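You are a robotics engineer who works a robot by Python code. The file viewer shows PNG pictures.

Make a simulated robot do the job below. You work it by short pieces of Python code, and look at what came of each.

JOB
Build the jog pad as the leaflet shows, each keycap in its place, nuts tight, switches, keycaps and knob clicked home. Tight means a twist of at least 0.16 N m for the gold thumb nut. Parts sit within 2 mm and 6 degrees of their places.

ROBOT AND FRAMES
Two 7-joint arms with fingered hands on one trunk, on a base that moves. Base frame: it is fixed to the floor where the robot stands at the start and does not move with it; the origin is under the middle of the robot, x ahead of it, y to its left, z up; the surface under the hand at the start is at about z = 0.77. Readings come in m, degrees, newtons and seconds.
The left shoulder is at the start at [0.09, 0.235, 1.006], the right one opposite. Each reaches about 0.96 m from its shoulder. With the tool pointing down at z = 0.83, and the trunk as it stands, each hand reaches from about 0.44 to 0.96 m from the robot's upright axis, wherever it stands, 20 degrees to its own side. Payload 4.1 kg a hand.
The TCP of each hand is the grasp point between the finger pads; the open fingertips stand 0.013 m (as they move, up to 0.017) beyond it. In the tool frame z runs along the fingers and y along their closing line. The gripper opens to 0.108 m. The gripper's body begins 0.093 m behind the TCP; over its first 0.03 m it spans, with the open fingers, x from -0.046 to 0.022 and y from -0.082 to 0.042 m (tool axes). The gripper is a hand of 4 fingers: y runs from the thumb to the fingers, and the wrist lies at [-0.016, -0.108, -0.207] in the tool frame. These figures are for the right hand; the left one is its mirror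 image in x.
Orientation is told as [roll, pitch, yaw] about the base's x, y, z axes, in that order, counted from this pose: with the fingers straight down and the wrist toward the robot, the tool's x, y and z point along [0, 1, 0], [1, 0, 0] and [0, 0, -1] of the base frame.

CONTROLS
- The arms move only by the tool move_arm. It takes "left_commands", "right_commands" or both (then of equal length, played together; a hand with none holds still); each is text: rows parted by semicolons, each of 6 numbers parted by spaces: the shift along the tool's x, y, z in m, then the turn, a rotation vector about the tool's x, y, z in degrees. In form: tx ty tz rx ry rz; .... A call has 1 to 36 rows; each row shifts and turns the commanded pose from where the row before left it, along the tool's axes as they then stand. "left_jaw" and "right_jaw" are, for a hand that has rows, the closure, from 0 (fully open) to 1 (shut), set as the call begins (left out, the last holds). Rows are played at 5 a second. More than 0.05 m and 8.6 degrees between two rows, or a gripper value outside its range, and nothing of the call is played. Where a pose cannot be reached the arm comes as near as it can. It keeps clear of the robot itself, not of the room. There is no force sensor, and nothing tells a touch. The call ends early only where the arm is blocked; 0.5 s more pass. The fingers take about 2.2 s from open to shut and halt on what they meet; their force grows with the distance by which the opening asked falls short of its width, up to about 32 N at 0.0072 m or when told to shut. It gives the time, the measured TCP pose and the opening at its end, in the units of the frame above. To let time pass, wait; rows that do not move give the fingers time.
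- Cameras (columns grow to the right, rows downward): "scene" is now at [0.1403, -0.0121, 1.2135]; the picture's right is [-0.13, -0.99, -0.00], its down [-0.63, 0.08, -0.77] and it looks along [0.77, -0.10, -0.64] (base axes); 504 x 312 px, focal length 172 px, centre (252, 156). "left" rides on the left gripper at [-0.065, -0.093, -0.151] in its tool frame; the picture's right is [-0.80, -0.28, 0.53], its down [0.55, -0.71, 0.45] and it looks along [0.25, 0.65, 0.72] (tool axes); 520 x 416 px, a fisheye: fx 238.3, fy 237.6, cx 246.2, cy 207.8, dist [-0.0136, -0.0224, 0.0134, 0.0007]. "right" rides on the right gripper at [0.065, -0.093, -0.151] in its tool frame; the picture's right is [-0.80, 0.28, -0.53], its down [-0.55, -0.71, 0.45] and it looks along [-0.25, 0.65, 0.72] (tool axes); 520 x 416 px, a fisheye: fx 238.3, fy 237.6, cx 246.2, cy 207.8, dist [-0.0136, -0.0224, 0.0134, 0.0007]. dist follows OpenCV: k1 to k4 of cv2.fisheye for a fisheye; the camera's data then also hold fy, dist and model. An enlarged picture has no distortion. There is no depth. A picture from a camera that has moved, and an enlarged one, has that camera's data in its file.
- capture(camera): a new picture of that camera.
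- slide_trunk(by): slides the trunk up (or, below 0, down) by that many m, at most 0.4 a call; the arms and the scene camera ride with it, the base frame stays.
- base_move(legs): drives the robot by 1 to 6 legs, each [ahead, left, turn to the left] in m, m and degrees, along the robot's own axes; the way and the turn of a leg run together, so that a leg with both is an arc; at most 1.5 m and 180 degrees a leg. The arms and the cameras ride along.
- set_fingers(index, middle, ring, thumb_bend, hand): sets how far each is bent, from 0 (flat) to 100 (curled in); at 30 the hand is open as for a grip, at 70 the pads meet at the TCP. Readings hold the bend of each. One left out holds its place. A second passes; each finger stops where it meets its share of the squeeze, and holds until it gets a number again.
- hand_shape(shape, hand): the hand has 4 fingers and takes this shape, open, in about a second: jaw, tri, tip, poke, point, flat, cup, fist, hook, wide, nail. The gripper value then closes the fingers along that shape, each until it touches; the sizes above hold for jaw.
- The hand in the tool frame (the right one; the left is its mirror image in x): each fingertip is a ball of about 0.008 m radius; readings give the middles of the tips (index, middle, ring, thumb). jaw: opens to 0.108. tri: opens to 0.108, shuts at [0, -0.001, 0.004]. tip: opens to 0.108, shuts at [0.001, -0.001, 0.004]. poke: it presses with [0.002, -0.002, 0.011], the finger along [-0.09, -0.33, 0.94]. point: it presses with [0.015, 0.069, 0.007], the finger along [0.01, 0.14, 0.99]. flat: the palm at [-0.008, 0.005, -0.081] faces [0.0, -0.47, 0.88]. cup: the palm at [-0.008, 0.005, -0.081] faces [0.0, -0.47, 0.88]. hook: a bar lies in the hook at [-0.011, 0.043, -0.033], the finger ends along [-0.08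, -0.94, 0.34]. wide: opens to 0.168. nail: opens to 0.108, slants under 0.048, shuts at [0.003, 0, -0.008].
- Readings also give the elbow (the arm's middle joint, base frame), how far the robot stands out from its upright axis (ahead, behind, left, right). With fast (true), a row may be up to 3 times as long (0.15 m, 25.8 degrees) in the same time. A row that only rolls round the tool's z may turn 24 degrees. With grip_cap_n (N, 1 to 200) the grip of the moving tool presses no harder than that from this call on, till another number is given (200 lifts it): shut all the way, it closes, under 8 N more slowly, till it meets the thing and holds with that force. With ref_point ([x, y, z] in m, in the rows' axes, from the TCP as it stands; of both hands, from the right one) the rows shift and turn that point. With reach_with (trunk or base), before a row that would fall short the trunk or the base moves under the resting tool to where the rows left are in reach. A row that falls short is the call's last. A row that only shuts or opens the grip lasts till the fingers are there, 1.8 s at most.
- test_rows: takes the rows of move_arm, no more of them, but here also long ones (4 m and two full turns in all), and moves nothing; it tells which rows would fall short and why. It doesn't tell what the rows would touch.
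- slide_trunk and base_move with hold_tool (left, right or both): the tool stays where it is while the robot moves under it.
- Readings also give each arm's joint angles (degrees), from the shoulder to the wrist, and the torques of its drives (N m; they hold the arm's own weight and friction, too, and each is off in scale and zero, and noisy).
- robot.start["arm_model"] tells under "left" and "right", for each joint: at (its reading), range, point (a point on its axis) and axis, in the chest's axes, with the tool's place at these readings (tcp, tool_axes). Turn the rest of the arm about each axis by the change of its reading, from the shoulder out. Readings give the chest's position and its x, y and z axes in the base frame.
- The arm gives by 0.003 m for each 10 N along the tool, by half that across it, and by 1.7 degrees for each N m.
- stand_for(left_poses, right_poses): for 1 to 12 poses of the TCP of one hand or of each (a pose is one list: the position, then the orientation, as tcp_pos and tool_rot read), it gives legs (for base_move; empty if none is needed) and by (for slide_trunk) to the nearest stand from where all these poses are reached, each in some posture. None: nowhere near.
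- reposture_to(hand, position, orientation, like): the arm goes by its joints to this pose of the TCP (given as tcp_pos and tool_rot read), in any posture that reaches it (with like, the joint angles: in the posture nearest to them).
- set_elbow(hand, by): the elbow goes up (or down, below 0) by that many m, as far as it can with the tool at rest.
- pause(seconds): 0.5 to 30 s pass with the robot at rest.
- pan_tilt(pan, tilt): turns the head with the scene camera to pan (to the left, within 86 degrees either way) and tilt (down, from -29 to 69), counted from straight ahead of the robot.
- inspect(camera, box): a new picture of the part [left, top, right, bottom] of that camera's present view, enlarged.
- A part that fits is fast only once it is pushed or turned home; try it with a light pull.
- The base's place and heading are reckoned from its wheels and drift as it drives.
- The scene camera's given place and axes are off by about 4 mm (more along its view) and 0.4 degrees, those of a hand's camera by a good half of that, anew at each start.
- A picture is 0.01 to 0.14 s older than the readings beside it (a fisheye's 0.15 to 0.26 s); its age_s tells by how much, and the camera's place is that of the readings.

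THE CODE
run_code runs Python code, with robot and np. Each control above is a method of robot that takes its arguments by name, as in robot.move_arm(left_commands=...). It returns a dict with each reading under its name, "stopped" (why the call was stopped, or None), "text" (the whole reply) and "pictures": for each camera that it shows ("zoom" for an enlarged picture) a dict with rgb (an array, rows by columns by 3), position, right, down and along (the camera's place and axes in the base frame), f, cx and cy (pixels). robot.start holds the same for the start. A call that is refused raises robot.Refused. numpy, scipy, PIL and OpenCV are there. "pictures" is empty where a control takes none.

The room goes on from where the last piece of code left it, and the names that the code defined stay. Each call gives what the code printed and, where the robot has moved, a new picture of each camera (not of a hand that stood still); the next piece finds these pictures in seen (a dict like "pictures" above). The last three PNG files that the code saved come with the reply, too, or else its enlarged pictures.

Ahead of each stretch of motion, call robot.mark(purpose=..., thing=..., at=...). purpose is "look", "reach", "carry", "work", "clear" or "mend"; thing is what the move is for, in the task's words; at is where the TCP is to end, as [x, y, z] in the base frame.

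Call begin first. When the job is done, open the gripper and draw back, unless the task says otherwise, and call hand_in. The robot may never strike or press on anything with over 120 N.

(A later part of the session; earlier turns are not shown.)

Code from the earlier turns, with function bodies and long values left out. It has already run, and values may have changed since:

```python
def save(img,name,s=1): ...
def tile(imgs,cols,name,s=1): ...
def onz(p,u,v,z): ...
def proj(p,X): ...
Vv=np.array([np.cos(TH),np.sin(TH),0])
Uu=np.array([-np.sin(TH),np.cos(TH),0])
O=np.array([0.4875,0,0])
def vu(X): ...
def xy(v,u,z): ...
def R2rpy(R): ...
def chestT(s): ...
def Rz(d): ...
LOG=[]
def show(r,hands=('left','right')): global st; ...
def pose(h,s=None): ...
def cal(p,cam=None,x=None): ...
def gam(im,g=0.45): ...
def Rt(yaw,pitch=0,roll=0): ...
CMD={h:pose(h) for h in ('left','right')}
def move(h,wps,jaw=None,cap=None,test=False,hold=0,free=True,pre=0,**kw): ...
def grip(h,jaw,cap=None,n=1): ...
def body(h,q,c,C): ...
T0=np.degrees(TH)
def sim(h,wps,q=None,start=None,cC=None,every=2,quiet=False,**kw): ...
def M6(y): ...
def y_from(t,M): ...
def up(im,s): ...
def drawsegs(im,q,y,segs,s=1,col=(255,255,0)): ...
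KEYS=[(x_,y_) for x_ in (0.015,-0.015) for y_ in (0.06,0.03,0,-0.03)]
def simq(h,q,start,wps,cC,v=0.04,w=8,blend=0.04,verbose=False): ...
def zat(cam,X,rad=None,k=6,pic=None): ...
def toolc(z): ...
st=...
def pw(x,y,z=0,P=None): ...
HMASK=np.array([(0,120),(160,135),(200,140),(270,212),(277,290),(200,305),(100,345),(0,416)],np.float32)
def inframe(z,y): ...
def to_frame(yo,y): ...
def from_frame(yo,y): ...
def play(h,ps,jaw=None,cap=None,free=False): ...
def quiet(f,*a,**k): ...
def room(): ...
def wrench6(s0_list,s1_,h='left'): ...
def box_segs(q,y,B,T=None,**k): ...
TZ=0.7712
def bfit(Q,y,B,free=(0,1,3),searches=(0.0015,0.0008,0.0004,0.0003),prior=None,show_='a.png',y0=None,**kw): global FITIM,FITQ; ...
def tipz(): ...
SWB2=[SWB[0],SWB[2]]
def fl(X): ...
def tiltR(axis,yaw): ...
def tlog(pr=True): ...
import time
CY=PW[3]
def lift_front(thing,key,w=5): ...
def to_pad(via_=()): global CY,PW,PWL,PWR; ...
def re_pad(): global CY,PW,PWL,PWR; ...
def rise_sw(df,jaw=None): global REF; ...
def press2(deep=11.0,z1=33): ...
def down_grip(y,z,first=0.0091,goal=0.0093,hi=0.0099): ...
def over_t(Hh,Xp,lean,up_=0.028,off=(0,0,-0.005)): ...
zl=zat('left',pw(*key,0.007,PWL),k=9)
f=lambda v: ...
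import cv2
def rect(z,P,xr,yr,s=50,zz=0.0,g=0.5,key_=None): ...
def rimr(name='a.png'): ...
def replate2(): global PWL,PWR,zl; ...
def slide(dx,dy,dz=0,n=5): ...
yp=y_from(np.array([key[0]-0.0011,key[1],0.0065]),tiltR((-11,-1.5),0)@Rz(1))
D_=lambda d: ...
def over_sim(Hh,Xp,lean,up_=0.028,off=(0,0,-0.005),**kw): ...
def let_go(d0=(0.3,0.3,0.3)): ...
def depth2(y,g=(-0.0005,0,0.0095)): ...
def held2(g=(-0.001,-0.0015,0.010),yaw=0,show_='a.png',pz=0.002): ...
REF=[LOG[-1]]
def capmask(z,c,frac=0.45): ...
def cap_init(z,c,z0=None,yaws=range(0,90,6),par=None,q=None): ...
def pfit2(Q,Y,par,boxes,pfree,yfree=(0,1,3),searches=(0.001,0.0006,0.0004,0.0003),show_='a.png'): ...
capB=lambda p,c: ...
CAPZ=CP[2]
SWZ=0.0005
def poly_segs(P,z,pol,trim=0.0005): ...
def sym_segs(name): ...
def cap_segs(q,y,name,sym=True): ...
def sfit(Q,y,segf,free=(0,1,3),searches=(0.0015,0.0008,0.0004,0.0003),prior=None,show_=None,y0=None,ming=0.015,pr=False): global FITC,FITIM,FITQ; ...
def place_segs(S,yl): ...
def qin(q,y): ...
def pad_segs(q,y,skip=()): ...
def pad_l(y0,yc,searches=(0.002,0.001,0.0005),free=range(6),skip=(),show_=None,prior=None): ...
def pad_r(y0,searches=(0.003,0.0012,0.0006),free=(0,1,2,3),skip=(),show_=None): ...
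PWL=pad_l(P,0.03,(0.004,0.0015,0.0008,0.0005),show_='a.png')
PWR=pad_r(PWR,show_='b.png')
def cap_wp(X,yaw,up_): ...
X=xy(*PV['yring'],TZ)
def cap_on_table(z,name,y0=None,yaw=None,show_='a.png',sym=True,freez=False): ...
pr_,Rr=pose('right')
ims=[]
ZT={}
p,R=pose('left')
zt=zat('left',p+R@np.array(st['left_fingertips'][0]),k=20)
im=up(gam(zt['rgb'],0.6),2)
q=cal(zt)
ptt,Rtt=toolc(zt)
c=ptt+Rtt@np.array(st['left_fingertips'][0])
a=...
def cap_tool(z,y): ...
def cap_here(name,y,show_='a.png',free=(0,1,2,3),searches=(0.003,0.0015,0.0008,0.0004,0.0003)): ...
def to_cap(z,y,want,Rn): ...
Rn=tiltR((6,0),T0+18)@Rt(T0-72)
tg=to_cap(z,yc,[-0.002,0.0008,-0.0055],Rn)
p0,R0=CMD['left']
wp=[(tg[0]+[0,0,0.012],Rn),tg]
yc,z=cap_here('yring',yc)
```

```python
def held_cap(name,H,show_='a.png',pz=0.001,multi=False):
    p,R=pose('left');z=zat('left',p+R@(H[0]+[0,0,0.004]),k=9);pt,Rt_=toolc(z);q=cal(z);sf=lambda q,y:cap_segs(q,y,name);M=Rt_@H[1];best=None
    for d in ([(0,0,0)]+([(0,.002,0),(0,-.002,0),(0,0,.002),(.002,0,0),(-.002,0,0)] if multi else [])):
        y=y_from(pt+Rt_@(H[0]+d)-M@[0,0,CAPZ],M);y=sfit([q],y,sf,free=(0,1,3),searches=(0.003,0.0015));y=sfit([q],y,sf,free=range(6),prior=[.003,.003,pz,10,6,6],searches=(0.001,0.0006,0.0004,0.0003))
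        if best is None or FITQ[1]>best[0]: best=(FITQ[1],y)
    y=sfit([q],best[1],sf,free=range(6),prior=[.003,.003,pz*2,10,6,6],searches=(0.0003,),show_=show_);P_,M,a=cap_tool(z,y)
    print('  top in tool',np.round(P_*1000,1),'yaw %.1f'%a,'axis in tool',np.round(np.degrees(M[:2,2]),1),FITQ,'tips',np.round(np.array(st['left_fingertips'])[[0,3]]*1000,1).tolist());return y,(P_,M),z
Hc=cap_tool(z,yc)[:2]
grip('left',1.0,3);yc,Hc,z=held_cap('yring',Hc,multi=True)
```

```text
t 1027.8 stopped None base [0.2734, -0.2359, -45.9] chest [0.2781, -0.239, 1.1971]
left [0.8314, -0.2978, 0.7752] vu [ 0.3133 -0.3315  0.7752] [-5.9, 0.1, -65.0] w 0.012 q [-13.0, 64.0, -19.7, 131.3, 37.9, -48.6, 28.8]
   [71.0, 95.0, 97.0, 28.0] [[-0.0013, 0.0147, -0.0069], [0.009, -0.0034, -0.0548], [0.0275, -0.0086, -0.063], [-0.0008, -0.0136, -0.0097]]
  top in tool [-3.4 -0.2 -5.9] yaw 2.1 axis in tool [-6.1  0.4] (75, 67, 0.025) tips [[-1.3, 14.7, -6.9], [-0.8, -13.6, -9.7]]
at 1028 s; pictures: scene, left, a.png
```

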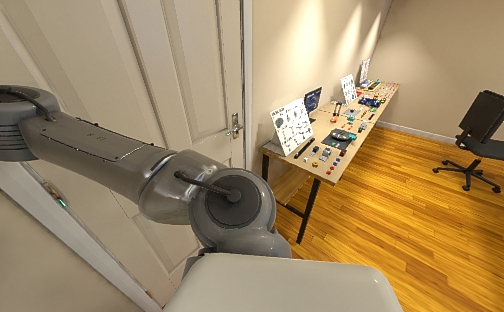

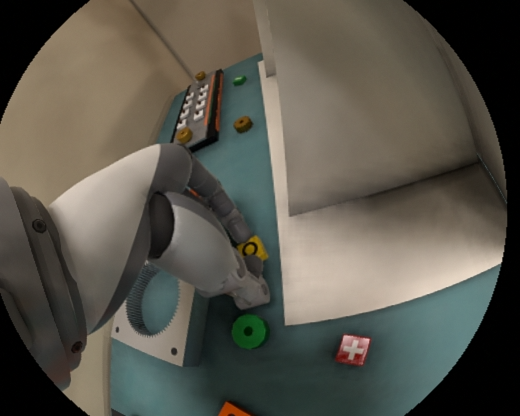

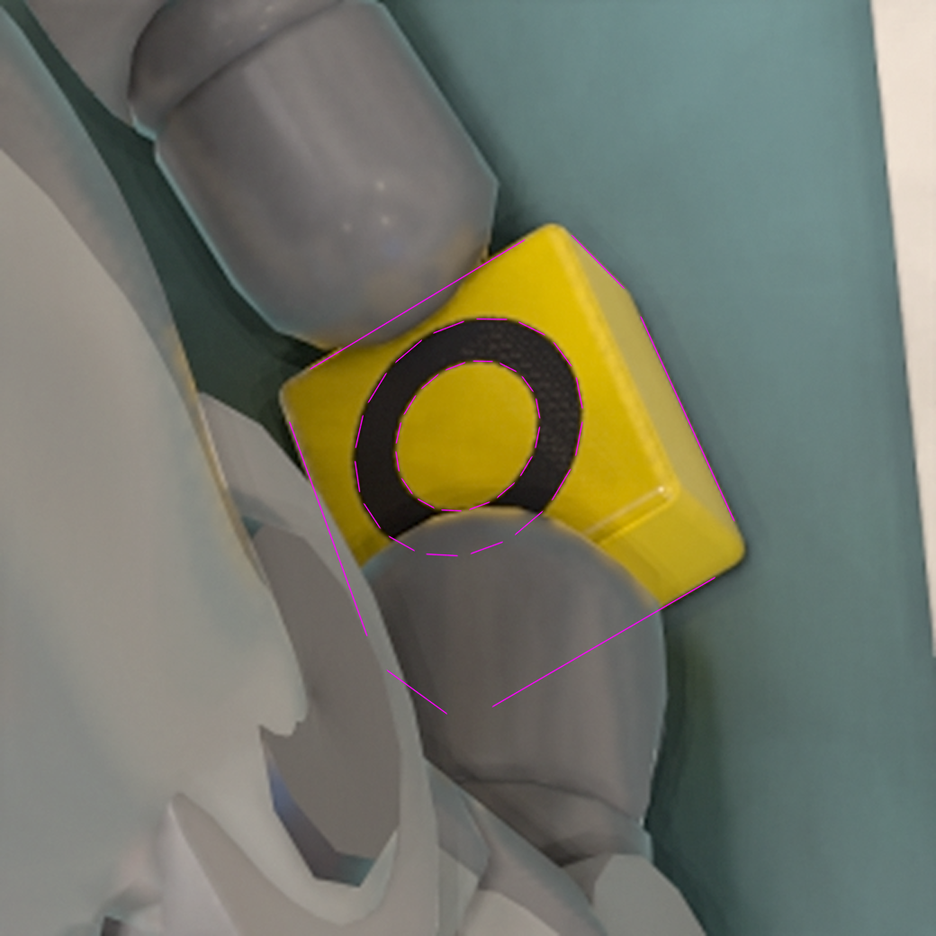

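```python
key=KEYS[3];robot.mark(purpose='carry',thing='keycap',at=fl(pw(*key,0.014)))
p0,R0=CMD['left'];play('left',[(p0+[0,0,a]+Vv*b,R0) for a,b in ((0.003,0),(0.008,0.001),(0.014,0.004),(0.016,0.005))]);yc,Hc,z=held_cap('yring',Hc,multi=True)
```

```text
t 1028.9 stopped None base [0.2734, -0.2359, -45.9] chest [0.2782, -0.239, 1.1972]
left [0.8355, -0.2976, 0.7911] vu [ 0.3174 -0.3318  0.7911] [-5.9, 0.1, -65.0] w 0.0121 q [-12.8, 66.1, -18.1, 132.6, 40.1, -49.1, 29.6]
  rows 4 err mm [ 0.5 -0.   0.8] deg [ 0.13 -0.04  0.11] [71.0, 97.0, 98.0, 28.0]
  top in tool [-3.3 -0.3 -5.8] yaw 2.4 axis in tool [-5.9  1.1] (75, 67, 0.021) tips [[-1.3, 14.7, -6.9], [-0.8, -13.6, -9.7]]
at 1029 s; pictures: scene, left, a.png
```

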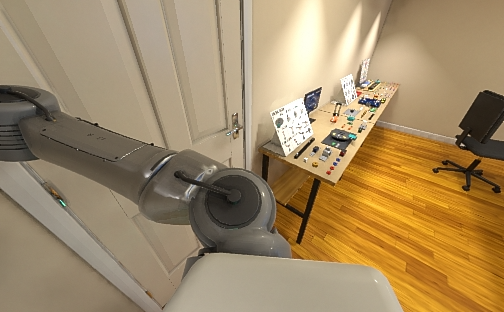

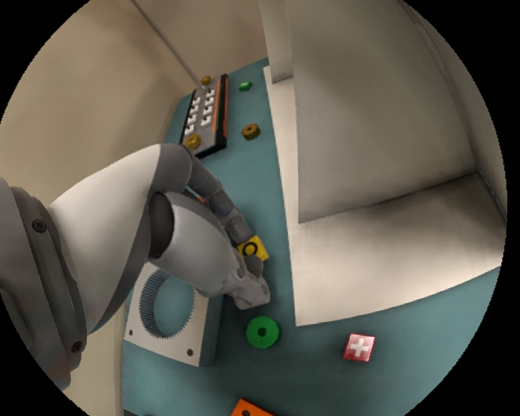

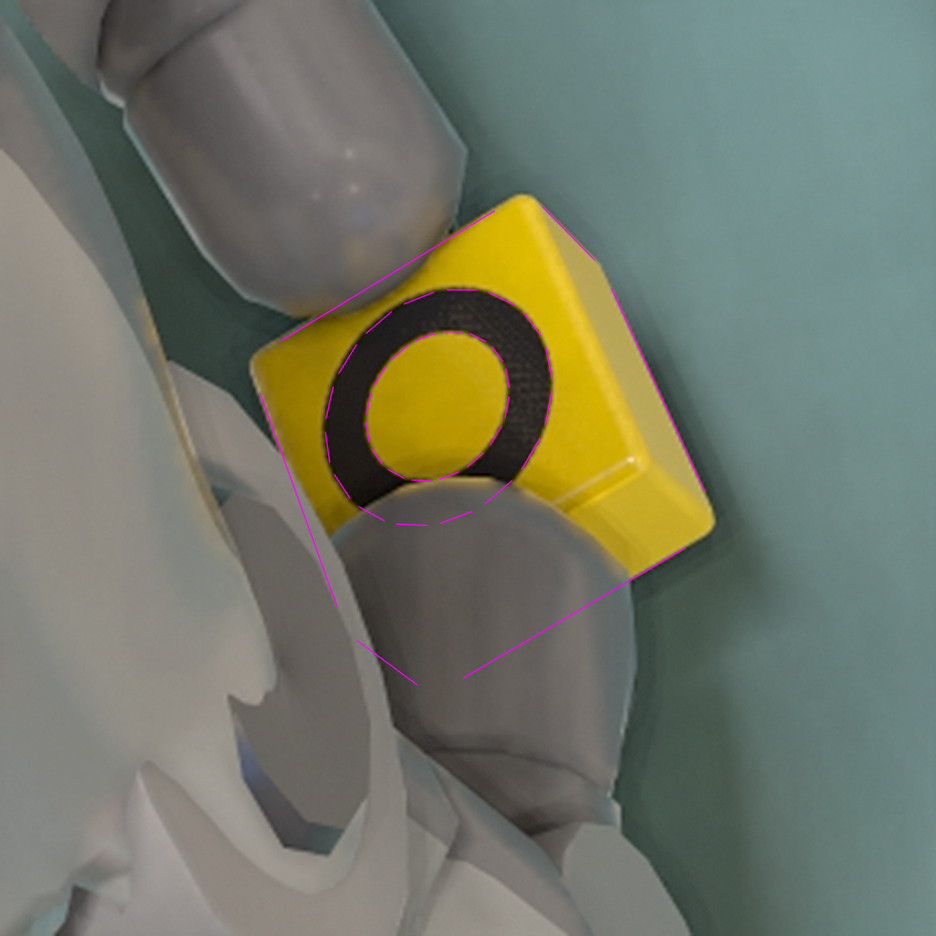

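```python
STEM=0.0117
def cap_pose_cmd(H,Xp,lean=(0,0),dyaw=0):
    """tool pose that puts the held cap's underside centre at Xp (plate frame), the cap square to the plate"""
    Rn=Rt(CY-90);M=Rn@H[1];yw=np.degrees(np.arctan2(M[1,0],M[0,0]));yw=CY+90*round((yw-CY)/90)+dyaw;Mc=tiltR(lean,CY)@Rz(yw);R=Mc@H[1].T
    return pw(*Xp)+Mc@[0,0,CAPZ]-R@H[0],R
PWR=pad_r(PWR);P0=PWR.copy()
zr=zat('right',pw(*key,0.005,PWR),k=12);qr=inframe(zr,PWR);print(quiet(bfit,[qr],np.array([*key,SWZ,0,0,0]),SWB2,free=(0,1,3),searches=(0.0006,0.0004),show_=None,hide={})[0],FITQ)
tg=cap_pose_cmd(Hc,[key[0]+0.001,key[1]+0.0015,STEM+0.004],(-1.5,0));print(R2rpy(tg[1]))
p0,R0=CMD['left'];wp=[(xy(0.345,-0.365,0.822),R0),(pw(0.008,0.07,0.042),tg[1]),(tg[0]+[0,0,0.02],tg[1]),tg]
o=sim('left',wp,v=0.035,w=5,blend=0.02,every=1)
```

```text
[ 0.0149 -0.0299  0.0005  0.1301  0.      0.    ] (63, 33, 0.138)
[ -4.4294  -1.0636 -82.9369]
0 [ 0.324 -0.34   0.798] [-10  66 -19 132  41 -51  30] ((0.034, 'leaf'), (0.057, 'leaf'), (0.019, 'leaf')) 
1 [ 0.338 -0.357  0.814] [ -6  67 -19 131  45 -52  30] ((0.025, 'leaf'), (0.063, 'leaf'), (0.02, 'leaf')) 
2 [ 0.352 -0.386  0.823] [  1  67 -22 128  49 -53  28] ((0.019, 'leaf'), (0.08, 'leaf'), (0.031, 'leaf')) 
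3 [ 0.364 -0.418  0.824] [  9  66 -26 124  53 -54  23] ((0.028, 'leaf'), (0.09, 'back'), (0.044, 'leaf')) 
4 [ 0.375 -0.45   0.826] [ 15  64 -29 119  56 -54  18] ((0.043, 'leaf'), (0.074, 'back'), (0.057, 'leaf')) 
5 [ 0.386 -0.482  0.827] [ 22  61 -32 114  60 -55  13] ((0.058, 'leaf'), (0.058, 'back'), (0.062, 'back')) 
6 [ 0.397 -0.514  0.829] [ 27  59 -34 108  64 -56   7] ((0.063, 'chart'), (0.042, 'back'), (0.047, 'back')) 
7 [ 0.406 -0.547  0.83 ] [ 33  56 -36 101  67 -56   2] ((0.059, 'chart'), (0.029, 'back'), (0.035, 'back')) 
8 [ 0.412 -0.581  0.829] [ 37  52 -38  96  66 -57   1] ((0.062, 'chart'), (0.024, 'back'), (0.03, 'back')) 
9 [ 0.417 -0.614  0.828] [ 41  48 -39  89  67 -57  -1] ((0.073, 'leaf'), (0.019, 'back'), (0.024, 'back')) 
10 [ 0.419 -0.633  0.818] [ 43  45 -40  85  67 -56  -2] ((0.057, 'leaf'), (0.015, 'back'), (0.022, 'back')) 
11 [ 0.42  -0.634  0.808] [ 43  44 -41  83  66 -55  -3] ((0.055, 'leaf'), (0.015, 'back'), (0.022, 'back')) 
rows 12 worst (0.015, 'back', 1, 10) end [ 43  44 -41  83  66 -55  -3]
at 1029 s; pictures: 5958_zoom.png, 5960_zoom.png, 5962_zoom.png
```

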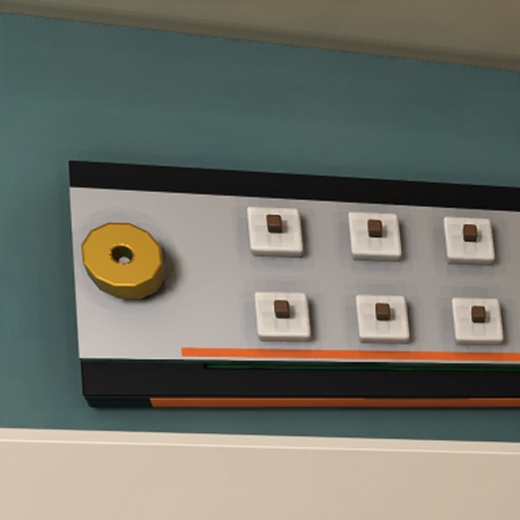

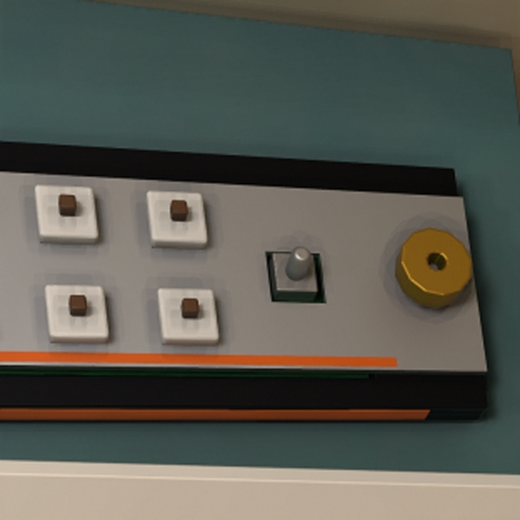

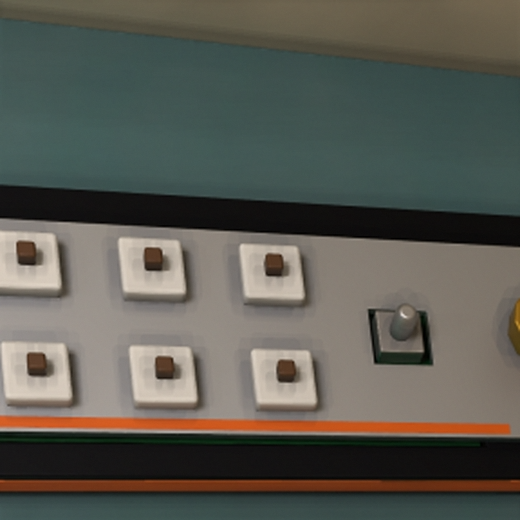

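```python
HM0=HMASK.copy();print(HM0.reshape(-1,2).tolist())
HMASK=np.array([(0,180),(60,200),(110,160),(165,140),(195,148),(225,182),(256,222),(258,240),(268,252),(272,262),(274,300),(250,312),(205,302),(150,272),(100,335),(0,416)],np.float32).reshape(-1,1,2)
def cap_rel(y): return np.round((y[:3]-[*key,STEM])*1000,2)
def look_cap(name,show_='a.png',w=0.5):
    global yp,zl,PWL,PWR,Hc
    P=PWL.copy();P[4:]=0;PWL=pad_l(P,key[1],(0.004,0.0012,0.0006,0.0004),skip=(KEYS.index(key),));f1=FITQ;PWR=pad_r(PWR,(0.002,0.001,0.0005),skip=(KEYS.index(key),))
    zl=zat('left',pw(*key,0.014,PWL),k=9);pt,Rt_=toolc(zl);M=Rt_@Hc[1];y=to_frame(y_from(pt+Rt_@Hc[0]-M@[0,0,CAPZ],M),PWL);q=inframe(zl,PWL);sf=lambda q,y:cap_segs(q,y,name)
    y=sfit([q],y,sf,free=(0,1,3),searches=(0.0015,0.0008));y=sfit([q],y,sf,free=range(6),prior=[.002,.002,.0005,5,4,4],searches=(0.0008,0.0005,0.0004,0.0003));fq=FITQ
    zr=zat('right',pw(*y[:3],PWR)+[0,0,0.004],k=12);qr=inframe(zr,PWR);yr=sfit([qr],y,sf,free=(0,1),searches=(0.0015,0.0008,0.0005));fr=FITQ
    a=(q['position']-y[:3]);a/=a[2];b=(qr['position']-y[:3]);b/=b[2];dzr=(yr[1]-y[1])/(a[1]-b[1]);y2=y.copy();y2[:3]+=a*dzr*w;yp=y2;Hc=cap_tool(zl,from_frame(yp,PWL))[:2]
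    print('  CAP',cap_rel(yp),'yaw %.1f'%((yp[3]+45)%90-45),'axis',np.round(np.degrees(M6(yp)[:2,2]),1),'| mono',cap_rel(y),fq,'right dx,dy',np.round((yr-y)[:2]*1000,2),fr,'dz %.2f'%(dzr*1000),'top in tool',np.round(Hc[0]*1000,1),'pad',f1)
    print('  F',np.round(wrench6(REF,st)[0][:3],1),'tips',tipz().tolist());tlog();ims=[];ys_=np.array([*key,SWZ,0,0,0])
    for z_,q_,y_ in ((zl,q,yp),(zr,qr,yp)):
        im=up(gam(z_['rgb'],0.7),2);drawsegs(im,q_,y_,sf(q_,y_),2,(255,0,255));drawsegs(im,q_,ys_,box_segs(q_,ys_,SWB2[:1],hide={}),2,(0,255,255));ims.append(im)
    tile(ims,2,show_,0.9)
tg=cap_pose_cmd(Hc,[key[0]+0.001,key[1]+0.0015,STEM+0.004],(-2,0));wp=[(xy(0.345,-0.365,0.822),R0),(pw(0.008,0.07,0.042),tg[1]),(tg[0]+[0,0,0.02],tg[1]),tg]
move('left',wp,v=0.035,w=5,blend=0.02,free=False,hold=1);print(room());REF=[LOG[-1]];time.sleep(0.3);look_cap('yring')
```

```text
[[0.0, 120.0], [160.0, 135.0], [200.0, 140.0], [270.0, 212.0], [277.0, 290.0], [200.0, 305.0], [100.0, 345.0], [0.0, 416.0]]
t 1032.0 stopped None base [0.2734, -0.2359, -45.9] chest [0.278, -0.2408, 1.1972]
left [0.9748, -0.5864, 0.8072] vu [ 0.4211 -0.6352  0.8072] [-3.8, -1.0, -83.0] w 0.0 q [41.7, 44.6, -39.4, 84.4, 65.2, -55.9, -3.3]
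  rows 13 err mm [ 1.6 -1.  -0.4] deg [ 0.06 -0.12 -0.05] [74.0, 94.0, 96.0, 29.0]
(0.016, 'back')
  CAP [-0.85  0.14  6.59] yaw 0.7 axis [ 0.8 19.5] | mono [-0.48 -0.7   5.27] (24, 17, 0.063) right dx,dy [0.33 1.24] (18, 5, 0.433) dz 2.64 top in tool [-4.9 -2.2 -6.4] pad (890, 668, 0.051)
  F [0. 0. 0.] tips [[15.9, -34.9, 28.0], [16.0, -22.5, 29.7]]
  tool in plate [ 18.61 -28.93  20.86] cmd [ 18.54 -29.04  19.56] diff [0.06 0.1  1.29] PWL [-0.2  -0.05 -2.35] [ 9.35 -0.25 -0.15]
at 1032 s; pictures: scene, left, a.png
```

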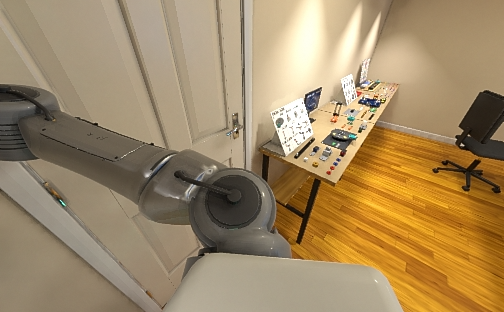

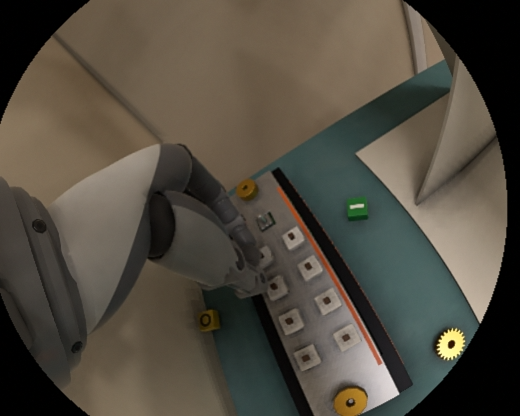

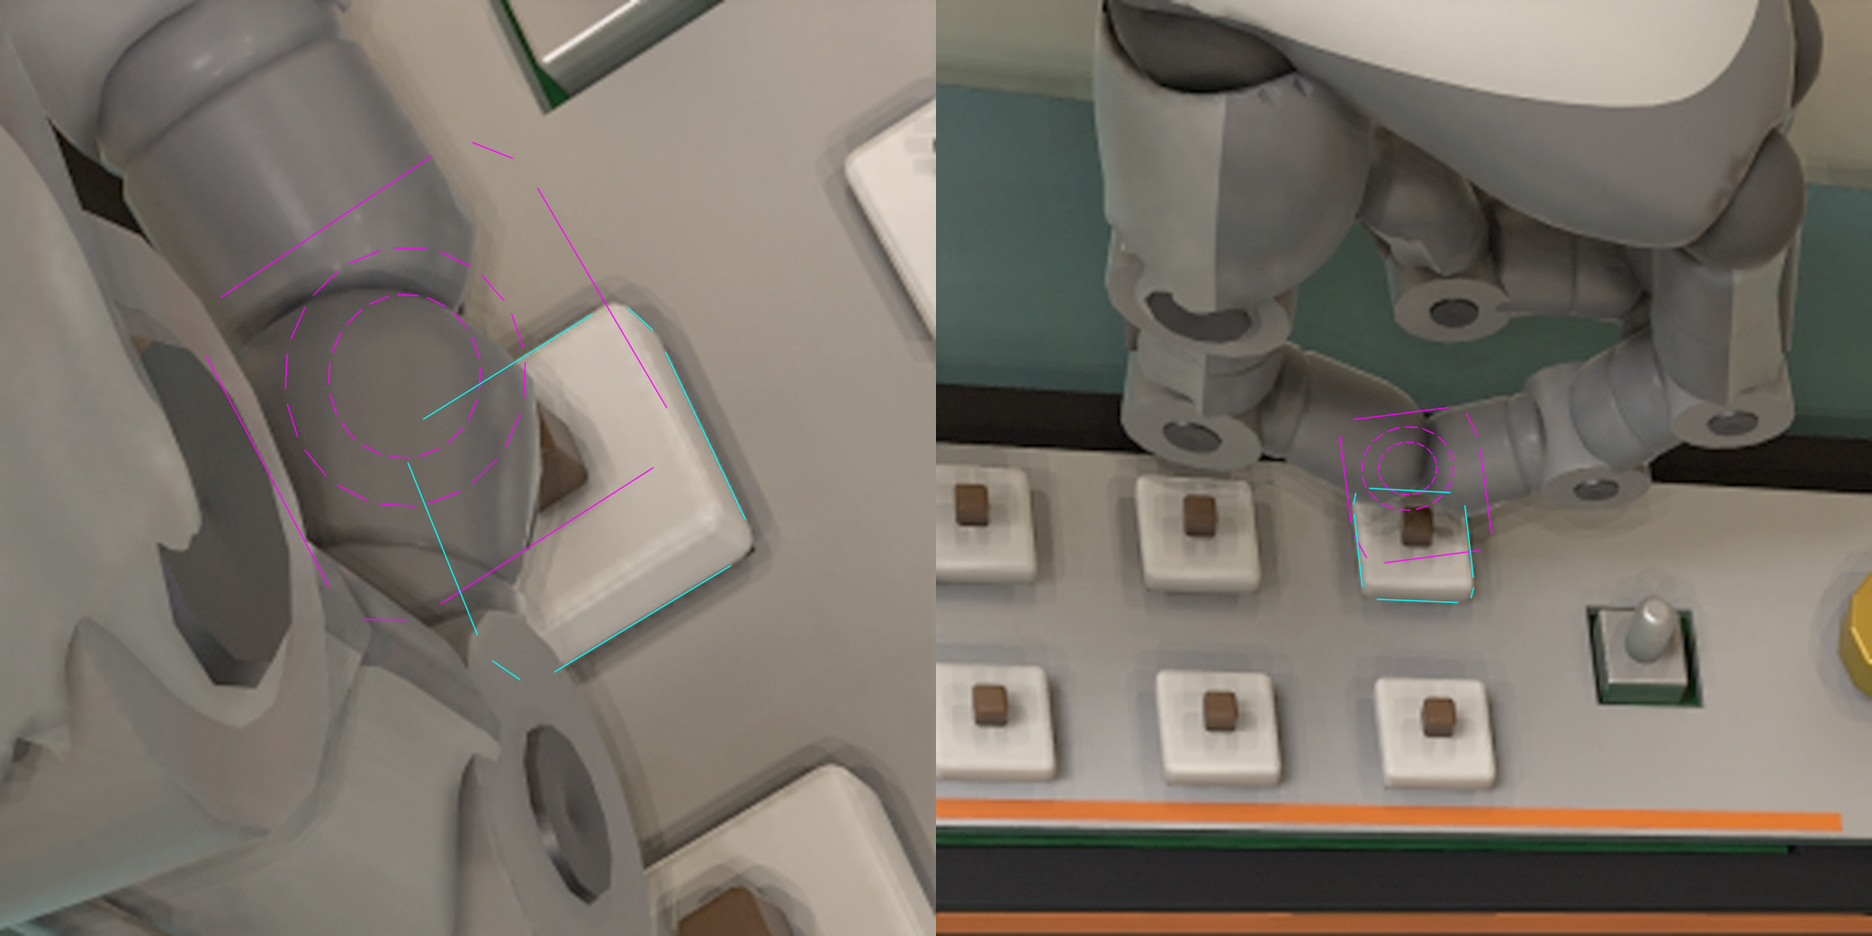

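```python
pic=robot.capture(camera='left')['pictures']['left'];full=cal(pic,'left');Xc=onz(full,209,321,TZ+0.005);print(vu(Xc))
z=zat('left',Xc,k=8);zr=zat('right',Xc,k=8);ims=[up(gam(z['rgb'],0.6),2),up(gam(zr['rgb'],0.7),2)];tile(ims,2,'b.png',0.9)
y,iou=cap_init(z,'y');print(iou);yc=cap_on_table(z,'yring',y0=y);print(vu(yc[:3]),yc[3]-T0,np.round(to_frame(yc,PWL),4))
```

```text
[ 0.4913 -0.6088  0.7762]
0.9741584671154842
sfit [ 1.0416 -0.552   0.7712 -0.6905  0.      0.    ] (96, 82, 0.075)
[ 0.4915 -0.6091  0.7712] -7.577891936775787 [  0.0916  -0.007   -0.0149 -10.036    0.2683   0.1035]
at 1032 s; pictures: b.png, a.png
```

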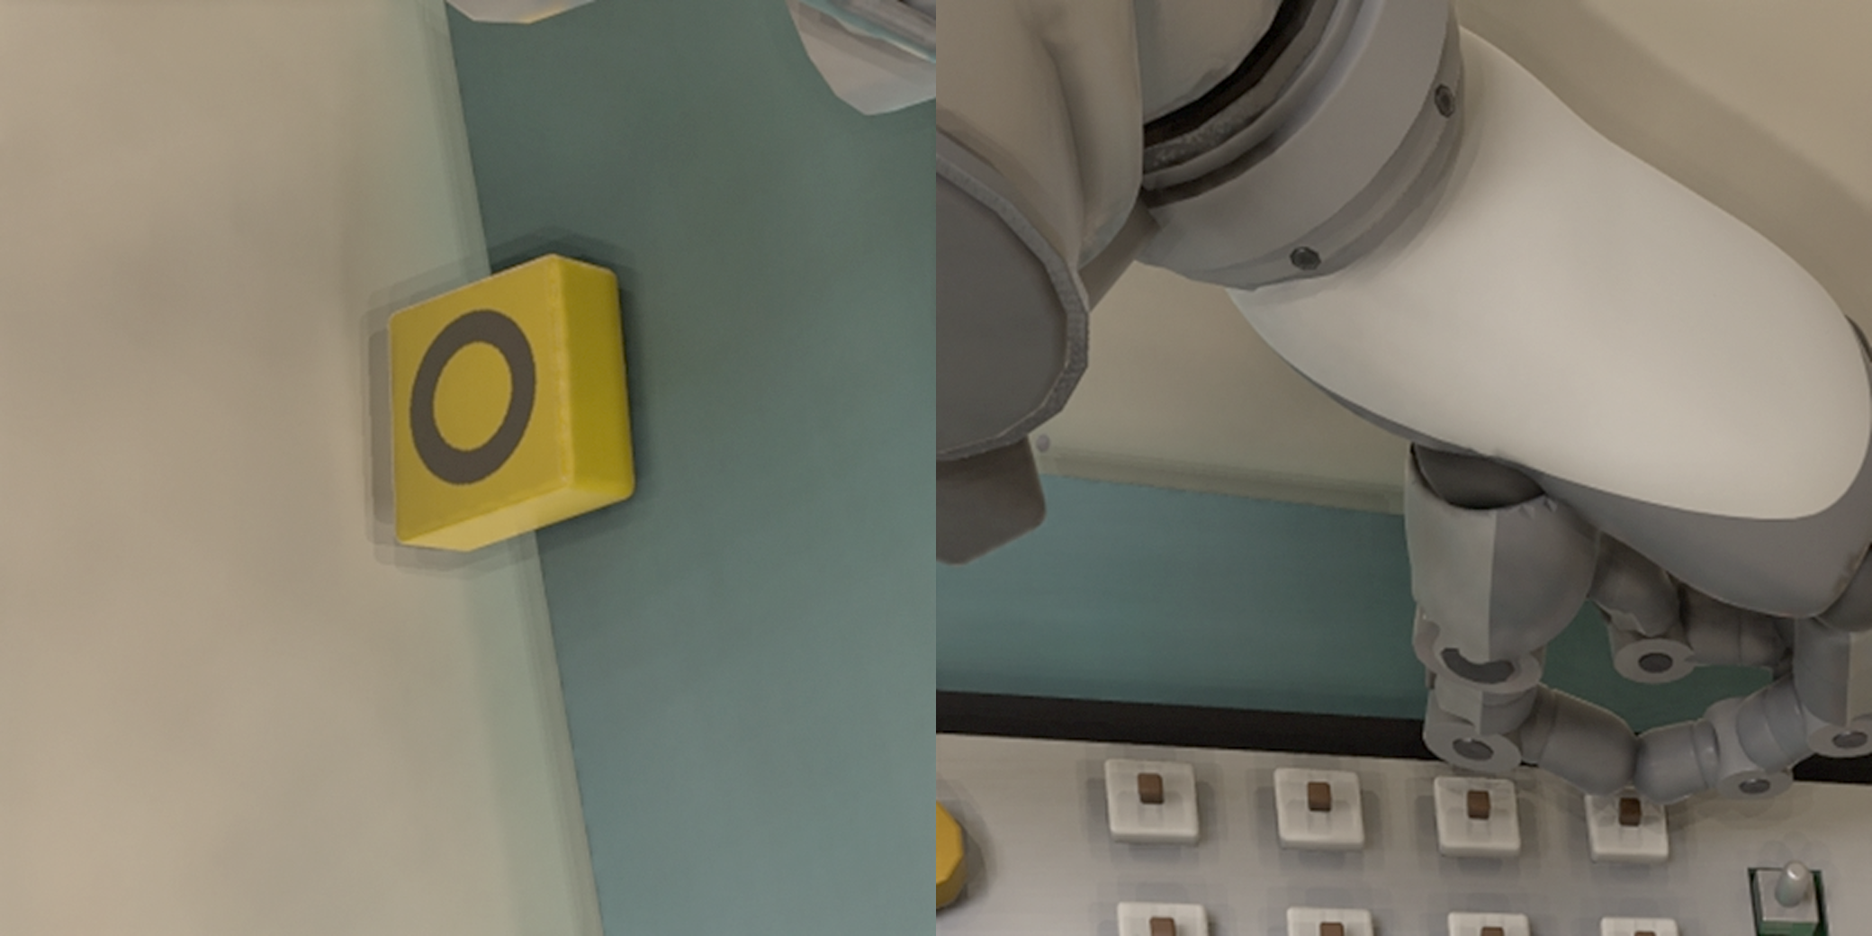

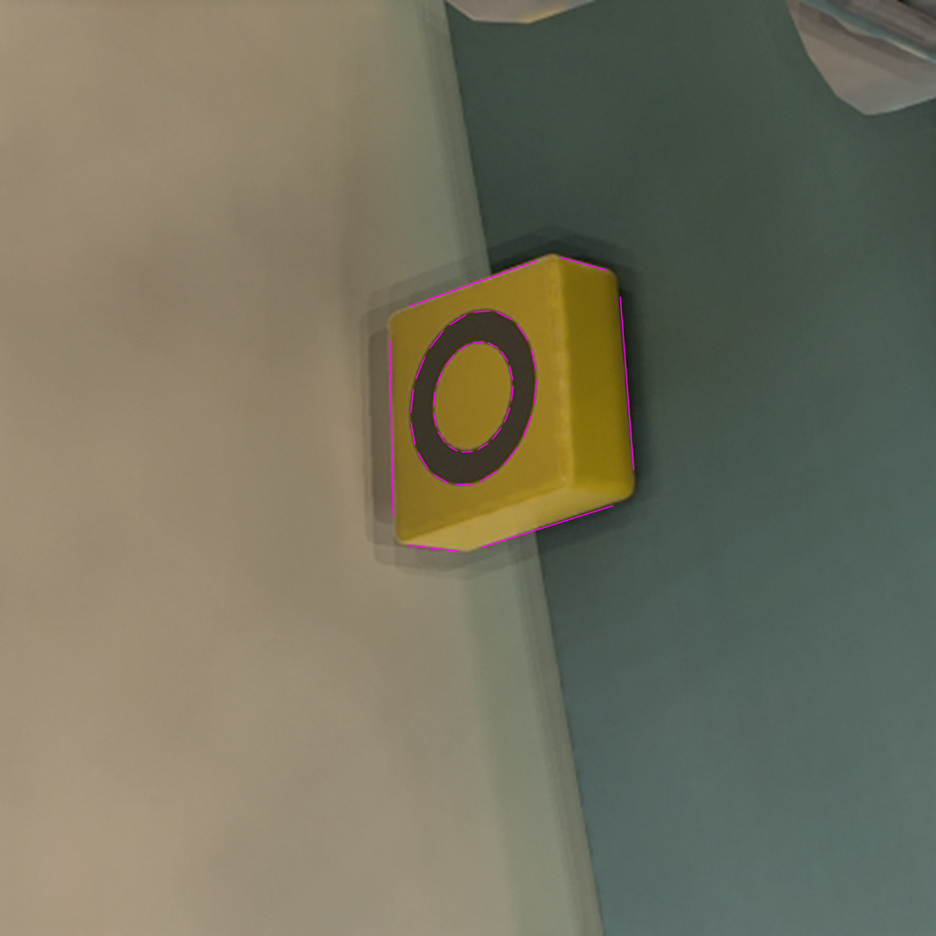

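```python
y6=sfit([cal(z)],yc,lambda q,y:cap_segs(q,y,'yring'),free=(0,1,3,4,5),searches=(0.0005,0.0003),pr=True);print(np.degrees(M6(y6)[:2,2]))
a=rect(z,np.r_[yc[:3],T0,0,0],(-14,22),(-24,24),22,zz=0,g=0.6,key_=(0,0));save(a,'a.png')
YR=yc.copy()
c_,C_=chestT(st);c_=c_+[0.0025,0.0007,-0.0036];p,R0=CMD['left'];q=np.array(st['left_joint angles'])
for yw in (-90,-97.6):
  for ln in (-25,-30,-35,-40):
    R=tiltR((ln,0),T0+yw+90)@Rt(T0+yw);Xg=yc[:3]+[0,0,0.0095]-Vv*0.002-R@[-0.0005,0,0.0035]
    wp=[(p+[0,0,0.025]-Vv*0.005,R0),(Xg+[0,0,0.045]-Vv*0.04,R),(Xg+[0,0,0.015]-Vv*0.01,R),(Xg,R)]
    print(yw,ln,end='');qq,e=simq('left',q,(p,R0),wp,(c_,C_),w=6,blend=0.02);hd=body('left',qq,c_,C_)[2];print('      hand to wall',np.round(0.507-((hd[:,:3]-O)@Vv)-hd[:,3],3),'z low',np.round(hd[:,2]-hd[:,3],3))
```

```text
sfit [ 1.0414 -0.552   0.7712 -0.5732  1.2321 -0.8984] (96, 89, 0.063)
[1.2408 0.886 ]
-90 -25  n 9 worst (-0.003, 'back', 2, 8) margin 48 maxstep 7 end [ 38  46 -46  86  32 -49   3] 
      hand to wall [ 0.006  0.019  0.009 -0.003  0.019  0.007  0.016  0.025  0.037  0.121] z low [0.772 0.802 0.828 0.839 0.805 0.832 0.854 0.882 0.909 0.876]
-90 -30  n 10 worst (0.003, 'back', 2, 9) margin 47 maxstep 7 end [ 37  45 -47  87  25 -49   5] 
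      hand to wall [0.007 0.022 0.014 0.003 0.022 0.013 0.024 0.036 0.049 0.13 ] z low [0.772 0.801 0.828 0.839 0.803 0.83  0.851 0.879 0.904 0.866]
-90 -35  n 11 worst (0.007, 'back', 2, 10) margin 47 maxstep 7 end [ 36  44 -48  87  19 -49   8] 
      hand to wall [0.007 0.024 0.018 0.008 0.025 0.019 0.032 0.046 0.061 0.138] z low [0.772 0.799 0.827 0.839 0.802 0.827 0.847 0.874 0.898 0.856]
-90 -40  n 11 worst (0.007, 'back', 2, 10) margin 46 maxstep 7 end [ 35  44 -49  87  13 -49  10] 
      hand to wall [0.007 0.026 0.022 0.013 0.027 0.025 0.039 0.054 0.071 0.144] z low [0.772 0.798 0.826 0.839 0.8   0.825 0.844 0.869 0.892 0.846]
-97.6 -25  n 9 worst (0.003, 'back', 2, 8) margin 48 maxstep 6 end [ 38  47 -46  86  40 -45  -8] 
      hand to wall [0.006 0.025 0.015 0.003 0.014 0.008 0.013 0.018 0.026 0.107] z low [0.772 0.802 0.828 0.839 0.805 0.832 0.854 0.882 0.909 0.876]
-97.6 -30  n 10 worst (0.007, 'back', 2, 9) margin 47 maxstep 6 end [ 37  47 -47  87  33 -45  -5] 
      hand to wall [0.007 0.027 0.019 0.008 0.017 0.015 0.021 0.028 0.038 0.116] z low [0.772 0.801 0.828 0.839 0.803 0.83  0.851 0.879 0.904 0.866]
-97.6 -35  n 11 worst (0.007, 'back', 2, 10) margin 46 maxstep 6 end [ 35  46 -47  88  25 -44  -2] 
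      hand to wall [0.007 0.03  0.024 0.013 0.02  0.021 0.029 0.038 0.05  0.124] z low [0.772 0.799 0.827 0.839 0.802 0.827 0.847 0.874 0.898 0.856]
-97.6 -40  n 11 worst (0.007, 'back', 2, 10) margin 45 maxstep 7 end [ 34  45 -48  88  19 -44   0] 
      hand to wall [0.007 0.032 0.028 0.018 0.022 0.026 0.036 0.046 0.06  0.13 ] z low [0.772 0.798 0.826 0.839 0.8   0.825 0.844 0.869 0.892 0.846]
at 1032 s; pictures: a.png
```

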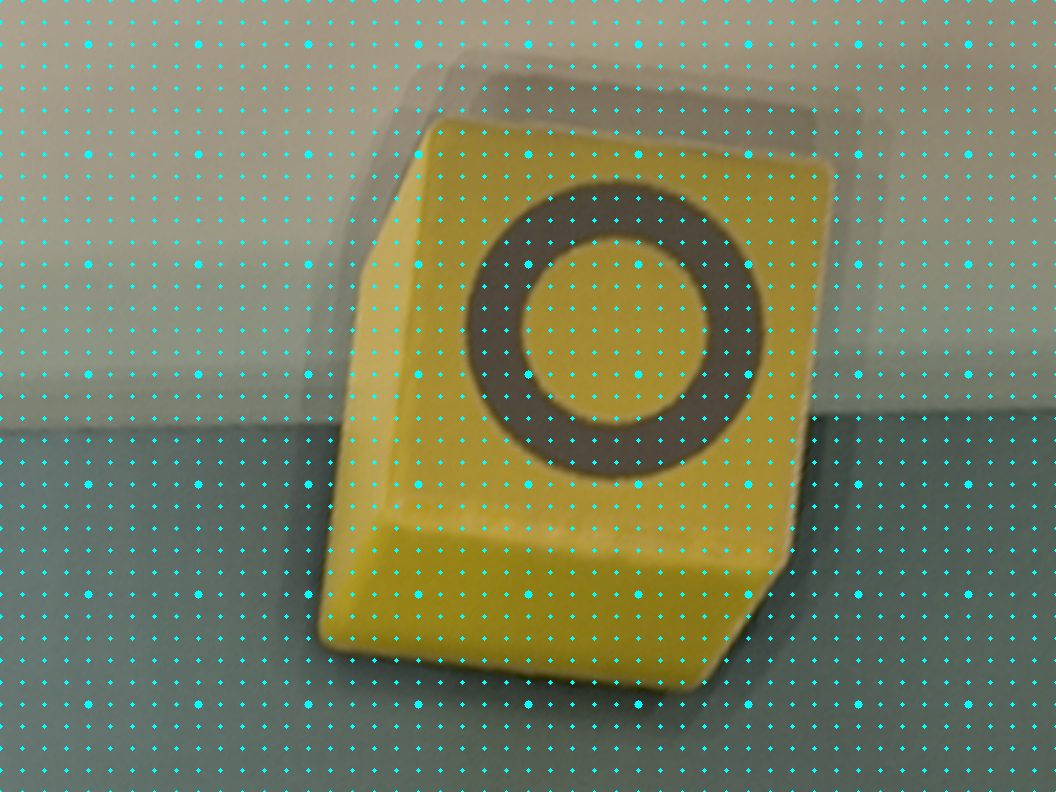

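```python
R=tiltR((-35,0),T0-7.6)@Rt(T0-97.6);TIPC=np.array([-0.0005,0.0,0.0035]);Xg=YR[:3]+[0,0,0.0097]-Vv*0.0025-R@TIPC
robot.mark(purpose='mend',thing='keycap',at=fl(Xg))
R1=tiltR((-8,0),T0)@Rt(T0-92)
move('left',[(p+[0,0,0.028]+Uu*0.005,R1)],v=0.02,w=5,free=False)
pc=CMD['left'];show(robot.hand_shape(shape='tip',hand='left'),('left',));CMD['left']=pc
wp=[(Xg+[0,0,0.04]-Vv*0.035,R),(Xg+[0,0,0.014]-Vv*0.006,R)];sim('left',wp,v=0.015,w=4,blend=0.015,quiet=True)
move('left',wp,v=0.015,w=4,blend=0.015,jaw=0.745,cap=5,free=False,hold=2);print(room(),st['left_fingertips'],st['left_width'])
yc,z=cap_here('yring',YR)
```

```text
t 1033.5 stopped None base [0.2734, -0.2359, -45.9] chest [0.278, -0.2406, 1.1972]
left [0.9739, -0.58, 0.8358] vu [ 0.421  -0.6288  0.8358] [8.0, 0.2, -85.4] w 0.0 q [41.6, 47.0, -42.1, 93.2, 52.6, -58.3, 1.9]
  rows 5 err mm [1.3 0.5 0.2] deg [-0.07 -0.04 -0.31] [73.0, 97.0, 99.0, 28.0]
t 1034.4 stopped None base [0.2734, -0.2359, -45.9] chest [0.278, -0.2407, 1.1972]
left [0.9739, -0.5803, 0.8355] vu [ 0.4209 -0.6291  0.8355] [7.9, 0.2, -85.4] w 0.1027 q [41.6, 47.0, -42.1, 93.1, 52.6, -58.3, 1.9]
rows 11 worst (0.013, 'back', 2, 10) end [ 36  47 -47  91  26 -46  -1] 
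t 1037.1 stopped None base [0.2734, -0.2359, -45.9] chest [0.278, -0.2405, 1.1972]
left [1.032, -0.5528, 0.7985] vu [ 0.4819 -0.6088  0.7985] [32.5, 0.1, -90.8] w 0.0267 q [35.3, 47.3, -46.6, 90.7, 26.5, -46.2, -2.2]
  rows 13 err mm [0.3 0.2 0.4] deg [ 0.1   0.36 -0.09] [59.0, 93.0, 95.0, 60.0]
(0.01, 'back') [[0.0001, 0.0211, 0.0042], [0.0091, -0.0044, -0.0511], [0.0271, -0.0071, -0.0604], [0.0008, -0.0223, 0.0028]] 0.0267
sfit [ 1.0421 -0.5516  0.7712  0.0925  0.      0.    ] (89, 87, 0.019)
  top in tool: by size [-1.1 -0.5 20.2] by table [-1.  -0.4 20.4] yaw 0.9 (89, 87, 0.019) cmd z-TZ 26.9
at 1037 s; pictures: scene, left, a.png
```

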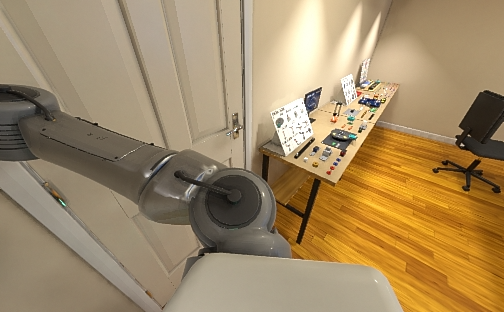

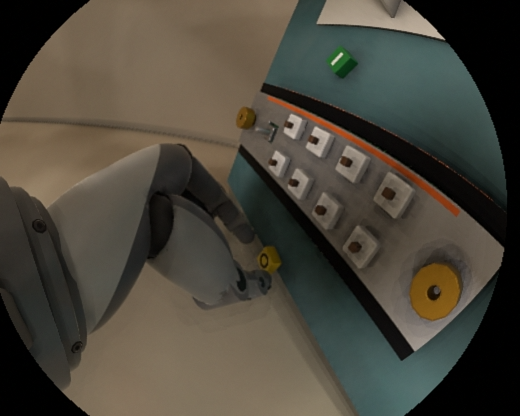

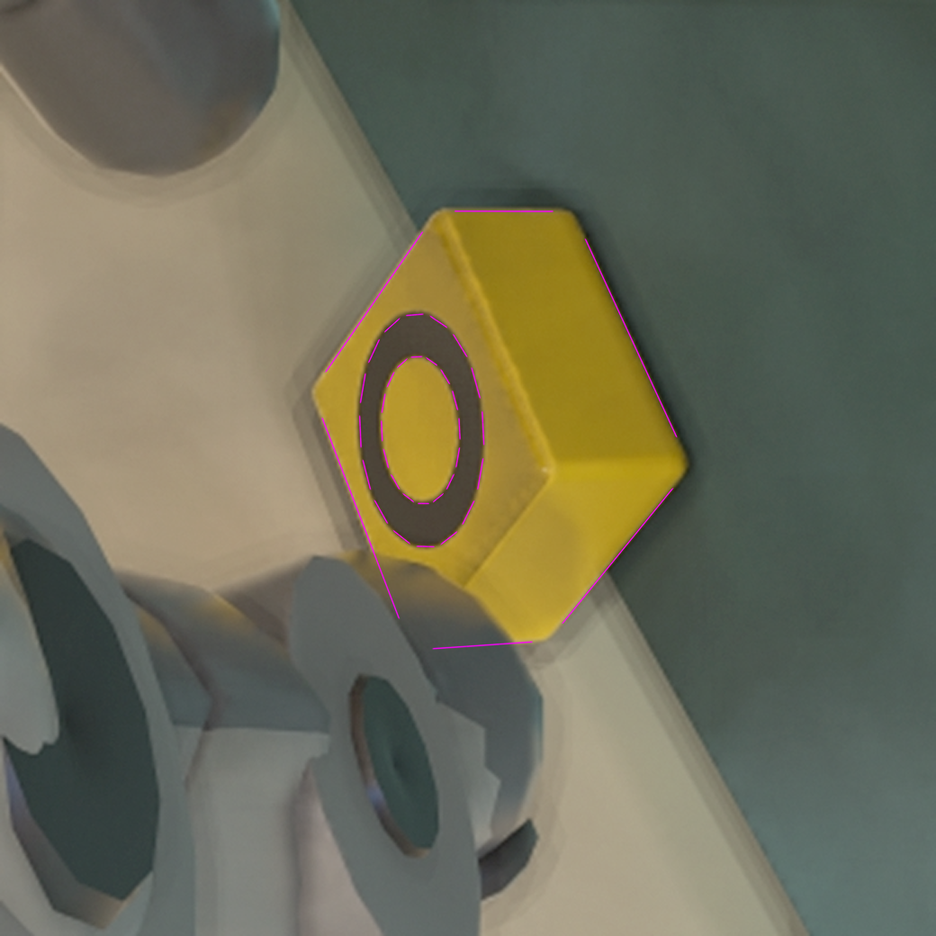

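```python
R=CMD['left'][1];want=np.array([0,-0.0007,0.0035])+R.T@(Vv*0.0025+[0,0,0.0000]);print(want)
tg=to_cap(z,yc,want,R);p0,R0=CMD['left'];print(np.round((tg[0]-p0)*1000,1))
D=tg[0]-p0;play('left',[(p0+np.r_[D[:2]*a,D[2]*b],R) for a,b in ((0.35,0.2),(0.7,0.45),(0.95,0.7),(1,0.9),(1,1),(1,1))]);REF=[LOG[-2]];print(room())
yc,z=cap_here('yring',yc)
def tips_vs(z,y):
    pt,Rt_=toolc(z);return np.round(((pt+np.array(st['left_fingertips'])@Rt_.T-y[:3])@M6(y))[[0,3]]*1000,1).tolist()
print(tips_vs(z,yc),np.round(wrench6(REF,st)[0][:3],1))
```

```text
[ 0.0021 -0.001   0.0048]
[  5.7  -0.6 -14.7]
t 1038.4 stopped None base [0.2734, -0.2359, -45.9] chest [0.278, -0.2405, 1.1972]
left [1.0387, -0.5538, 0.783] vu [ 0.4884 -0.6105  0.783 ] [32.5, 0.1, -90.8] w 0.0267 q [35.1, 46.2, -46.9, 87.9, 26.3, -44.1, -3.0]
  rows 6 err mm [ 1.4 -0.3 -0.4] deg [ 0.1   0.36 -0.09] [59.0, 93.0, 95.0, 60.0]
(0.005, 'back')
sfit [ 1.0411 -0.5511  0.7712 -2.4913  0.      0.    ] (86, 58, 0.084)
  top in tool: by size [ 1.9 -2.1  5.7] by table [ 0.9 -3.6  3.1] yaw 1.0 (86, 86, 0.023) cmd z-TZ 12.2
[[-1.8, -23.8, 9.5], [-1.3, 19.6, 11.1]] [0.3 0.9 1.5]
at 1038 s; pictures: scene, left, a.png
```

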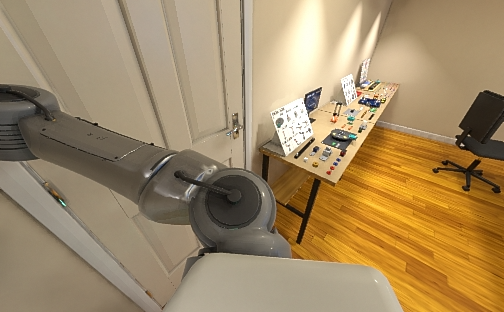

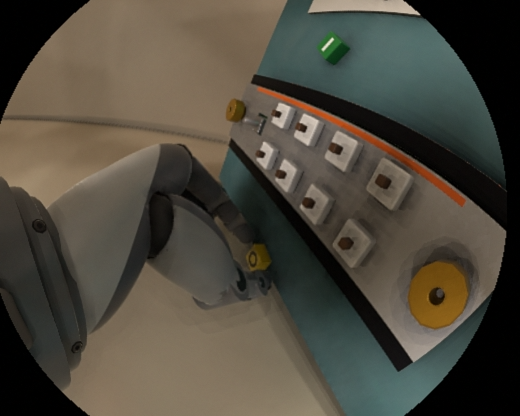

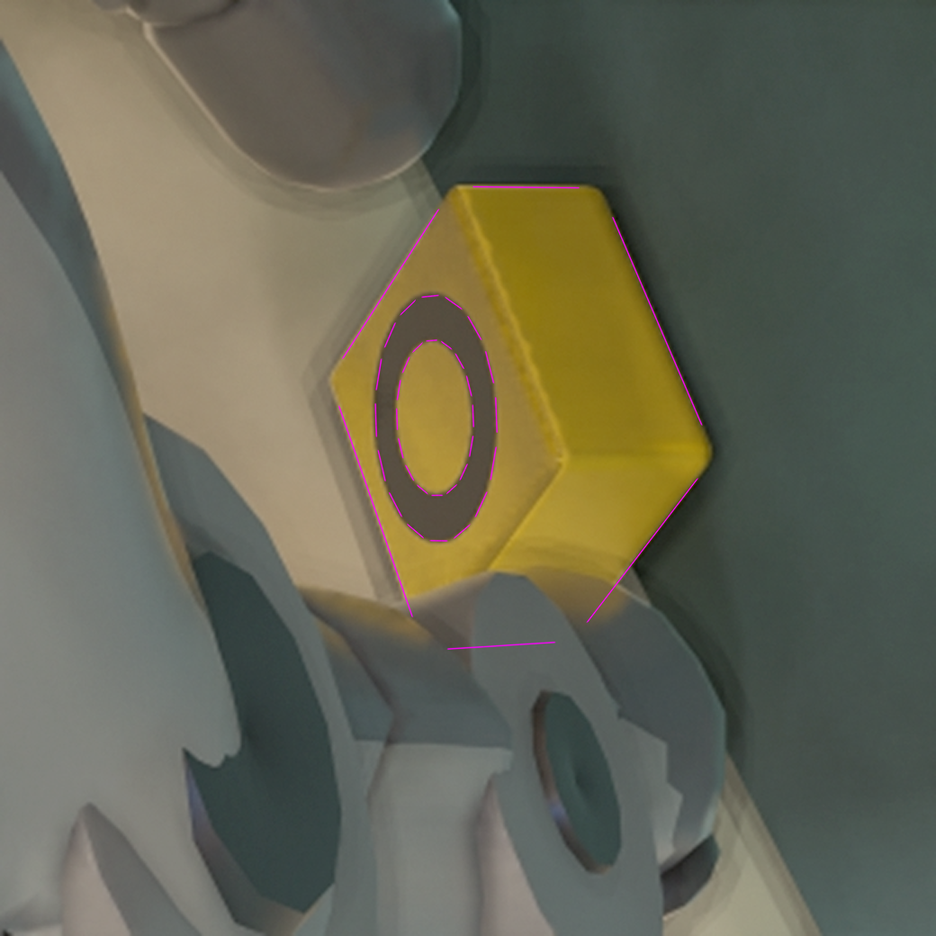

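```python
p0,R0=CMD['left'];play('left',[(p0+[0,0,-0.0012]-R0[:,1]*0.0005,R0),(p0+[0,0,-0.0022]-R0[:,1]*0.001,R0)])
yc,z=cap_here('yring',yc);print(np.round(wrench6(REF,st)[0][:3],1))
y1=sfit([cal(z)],yc,lambda q,y:cap_segs(q,y,'yring'),free=(0,1,2,3),searches=(0.0008,0.0004,0.0003));print(tips_vs(z,y1))
```

```text
t 1039.0 stopped None base [0.2734, -0.2359, -45.9] chest [0.2777, -0.2404, 1.1972]
left [1.0388, -0.553, 0.783] vu [ 0.4886 -0.6098  0.783 ] [32.5, 0.0, -90.8] w 0.0267 q [34.9, 46.2, -46.9, 87.9, 26.1, -43.9, -3.0]
  rows 2 err mm [ 1.5 -0.5  1.8] deg [ 0.    0.36 -0.09] [59.0, 93.0, 95.0, 60.0]
sfit [ 1.0428 -0.5519  0.7712  0.1526  0.      0.    ] (88, 88, 0.031)
  top in tool: by size [ 2.4 -0.8  4.6] by table [ 2.3 -1.   4.3] yaw 1.0 (88, 88, 0.015) cmd z-TZ 10.0
[0.1 1.8 5.3]
[[-2.5, -21.9, 9.0], [-2.0, 21.5, 10.5]]
at 1039 s; pictures: scene, a.png
```

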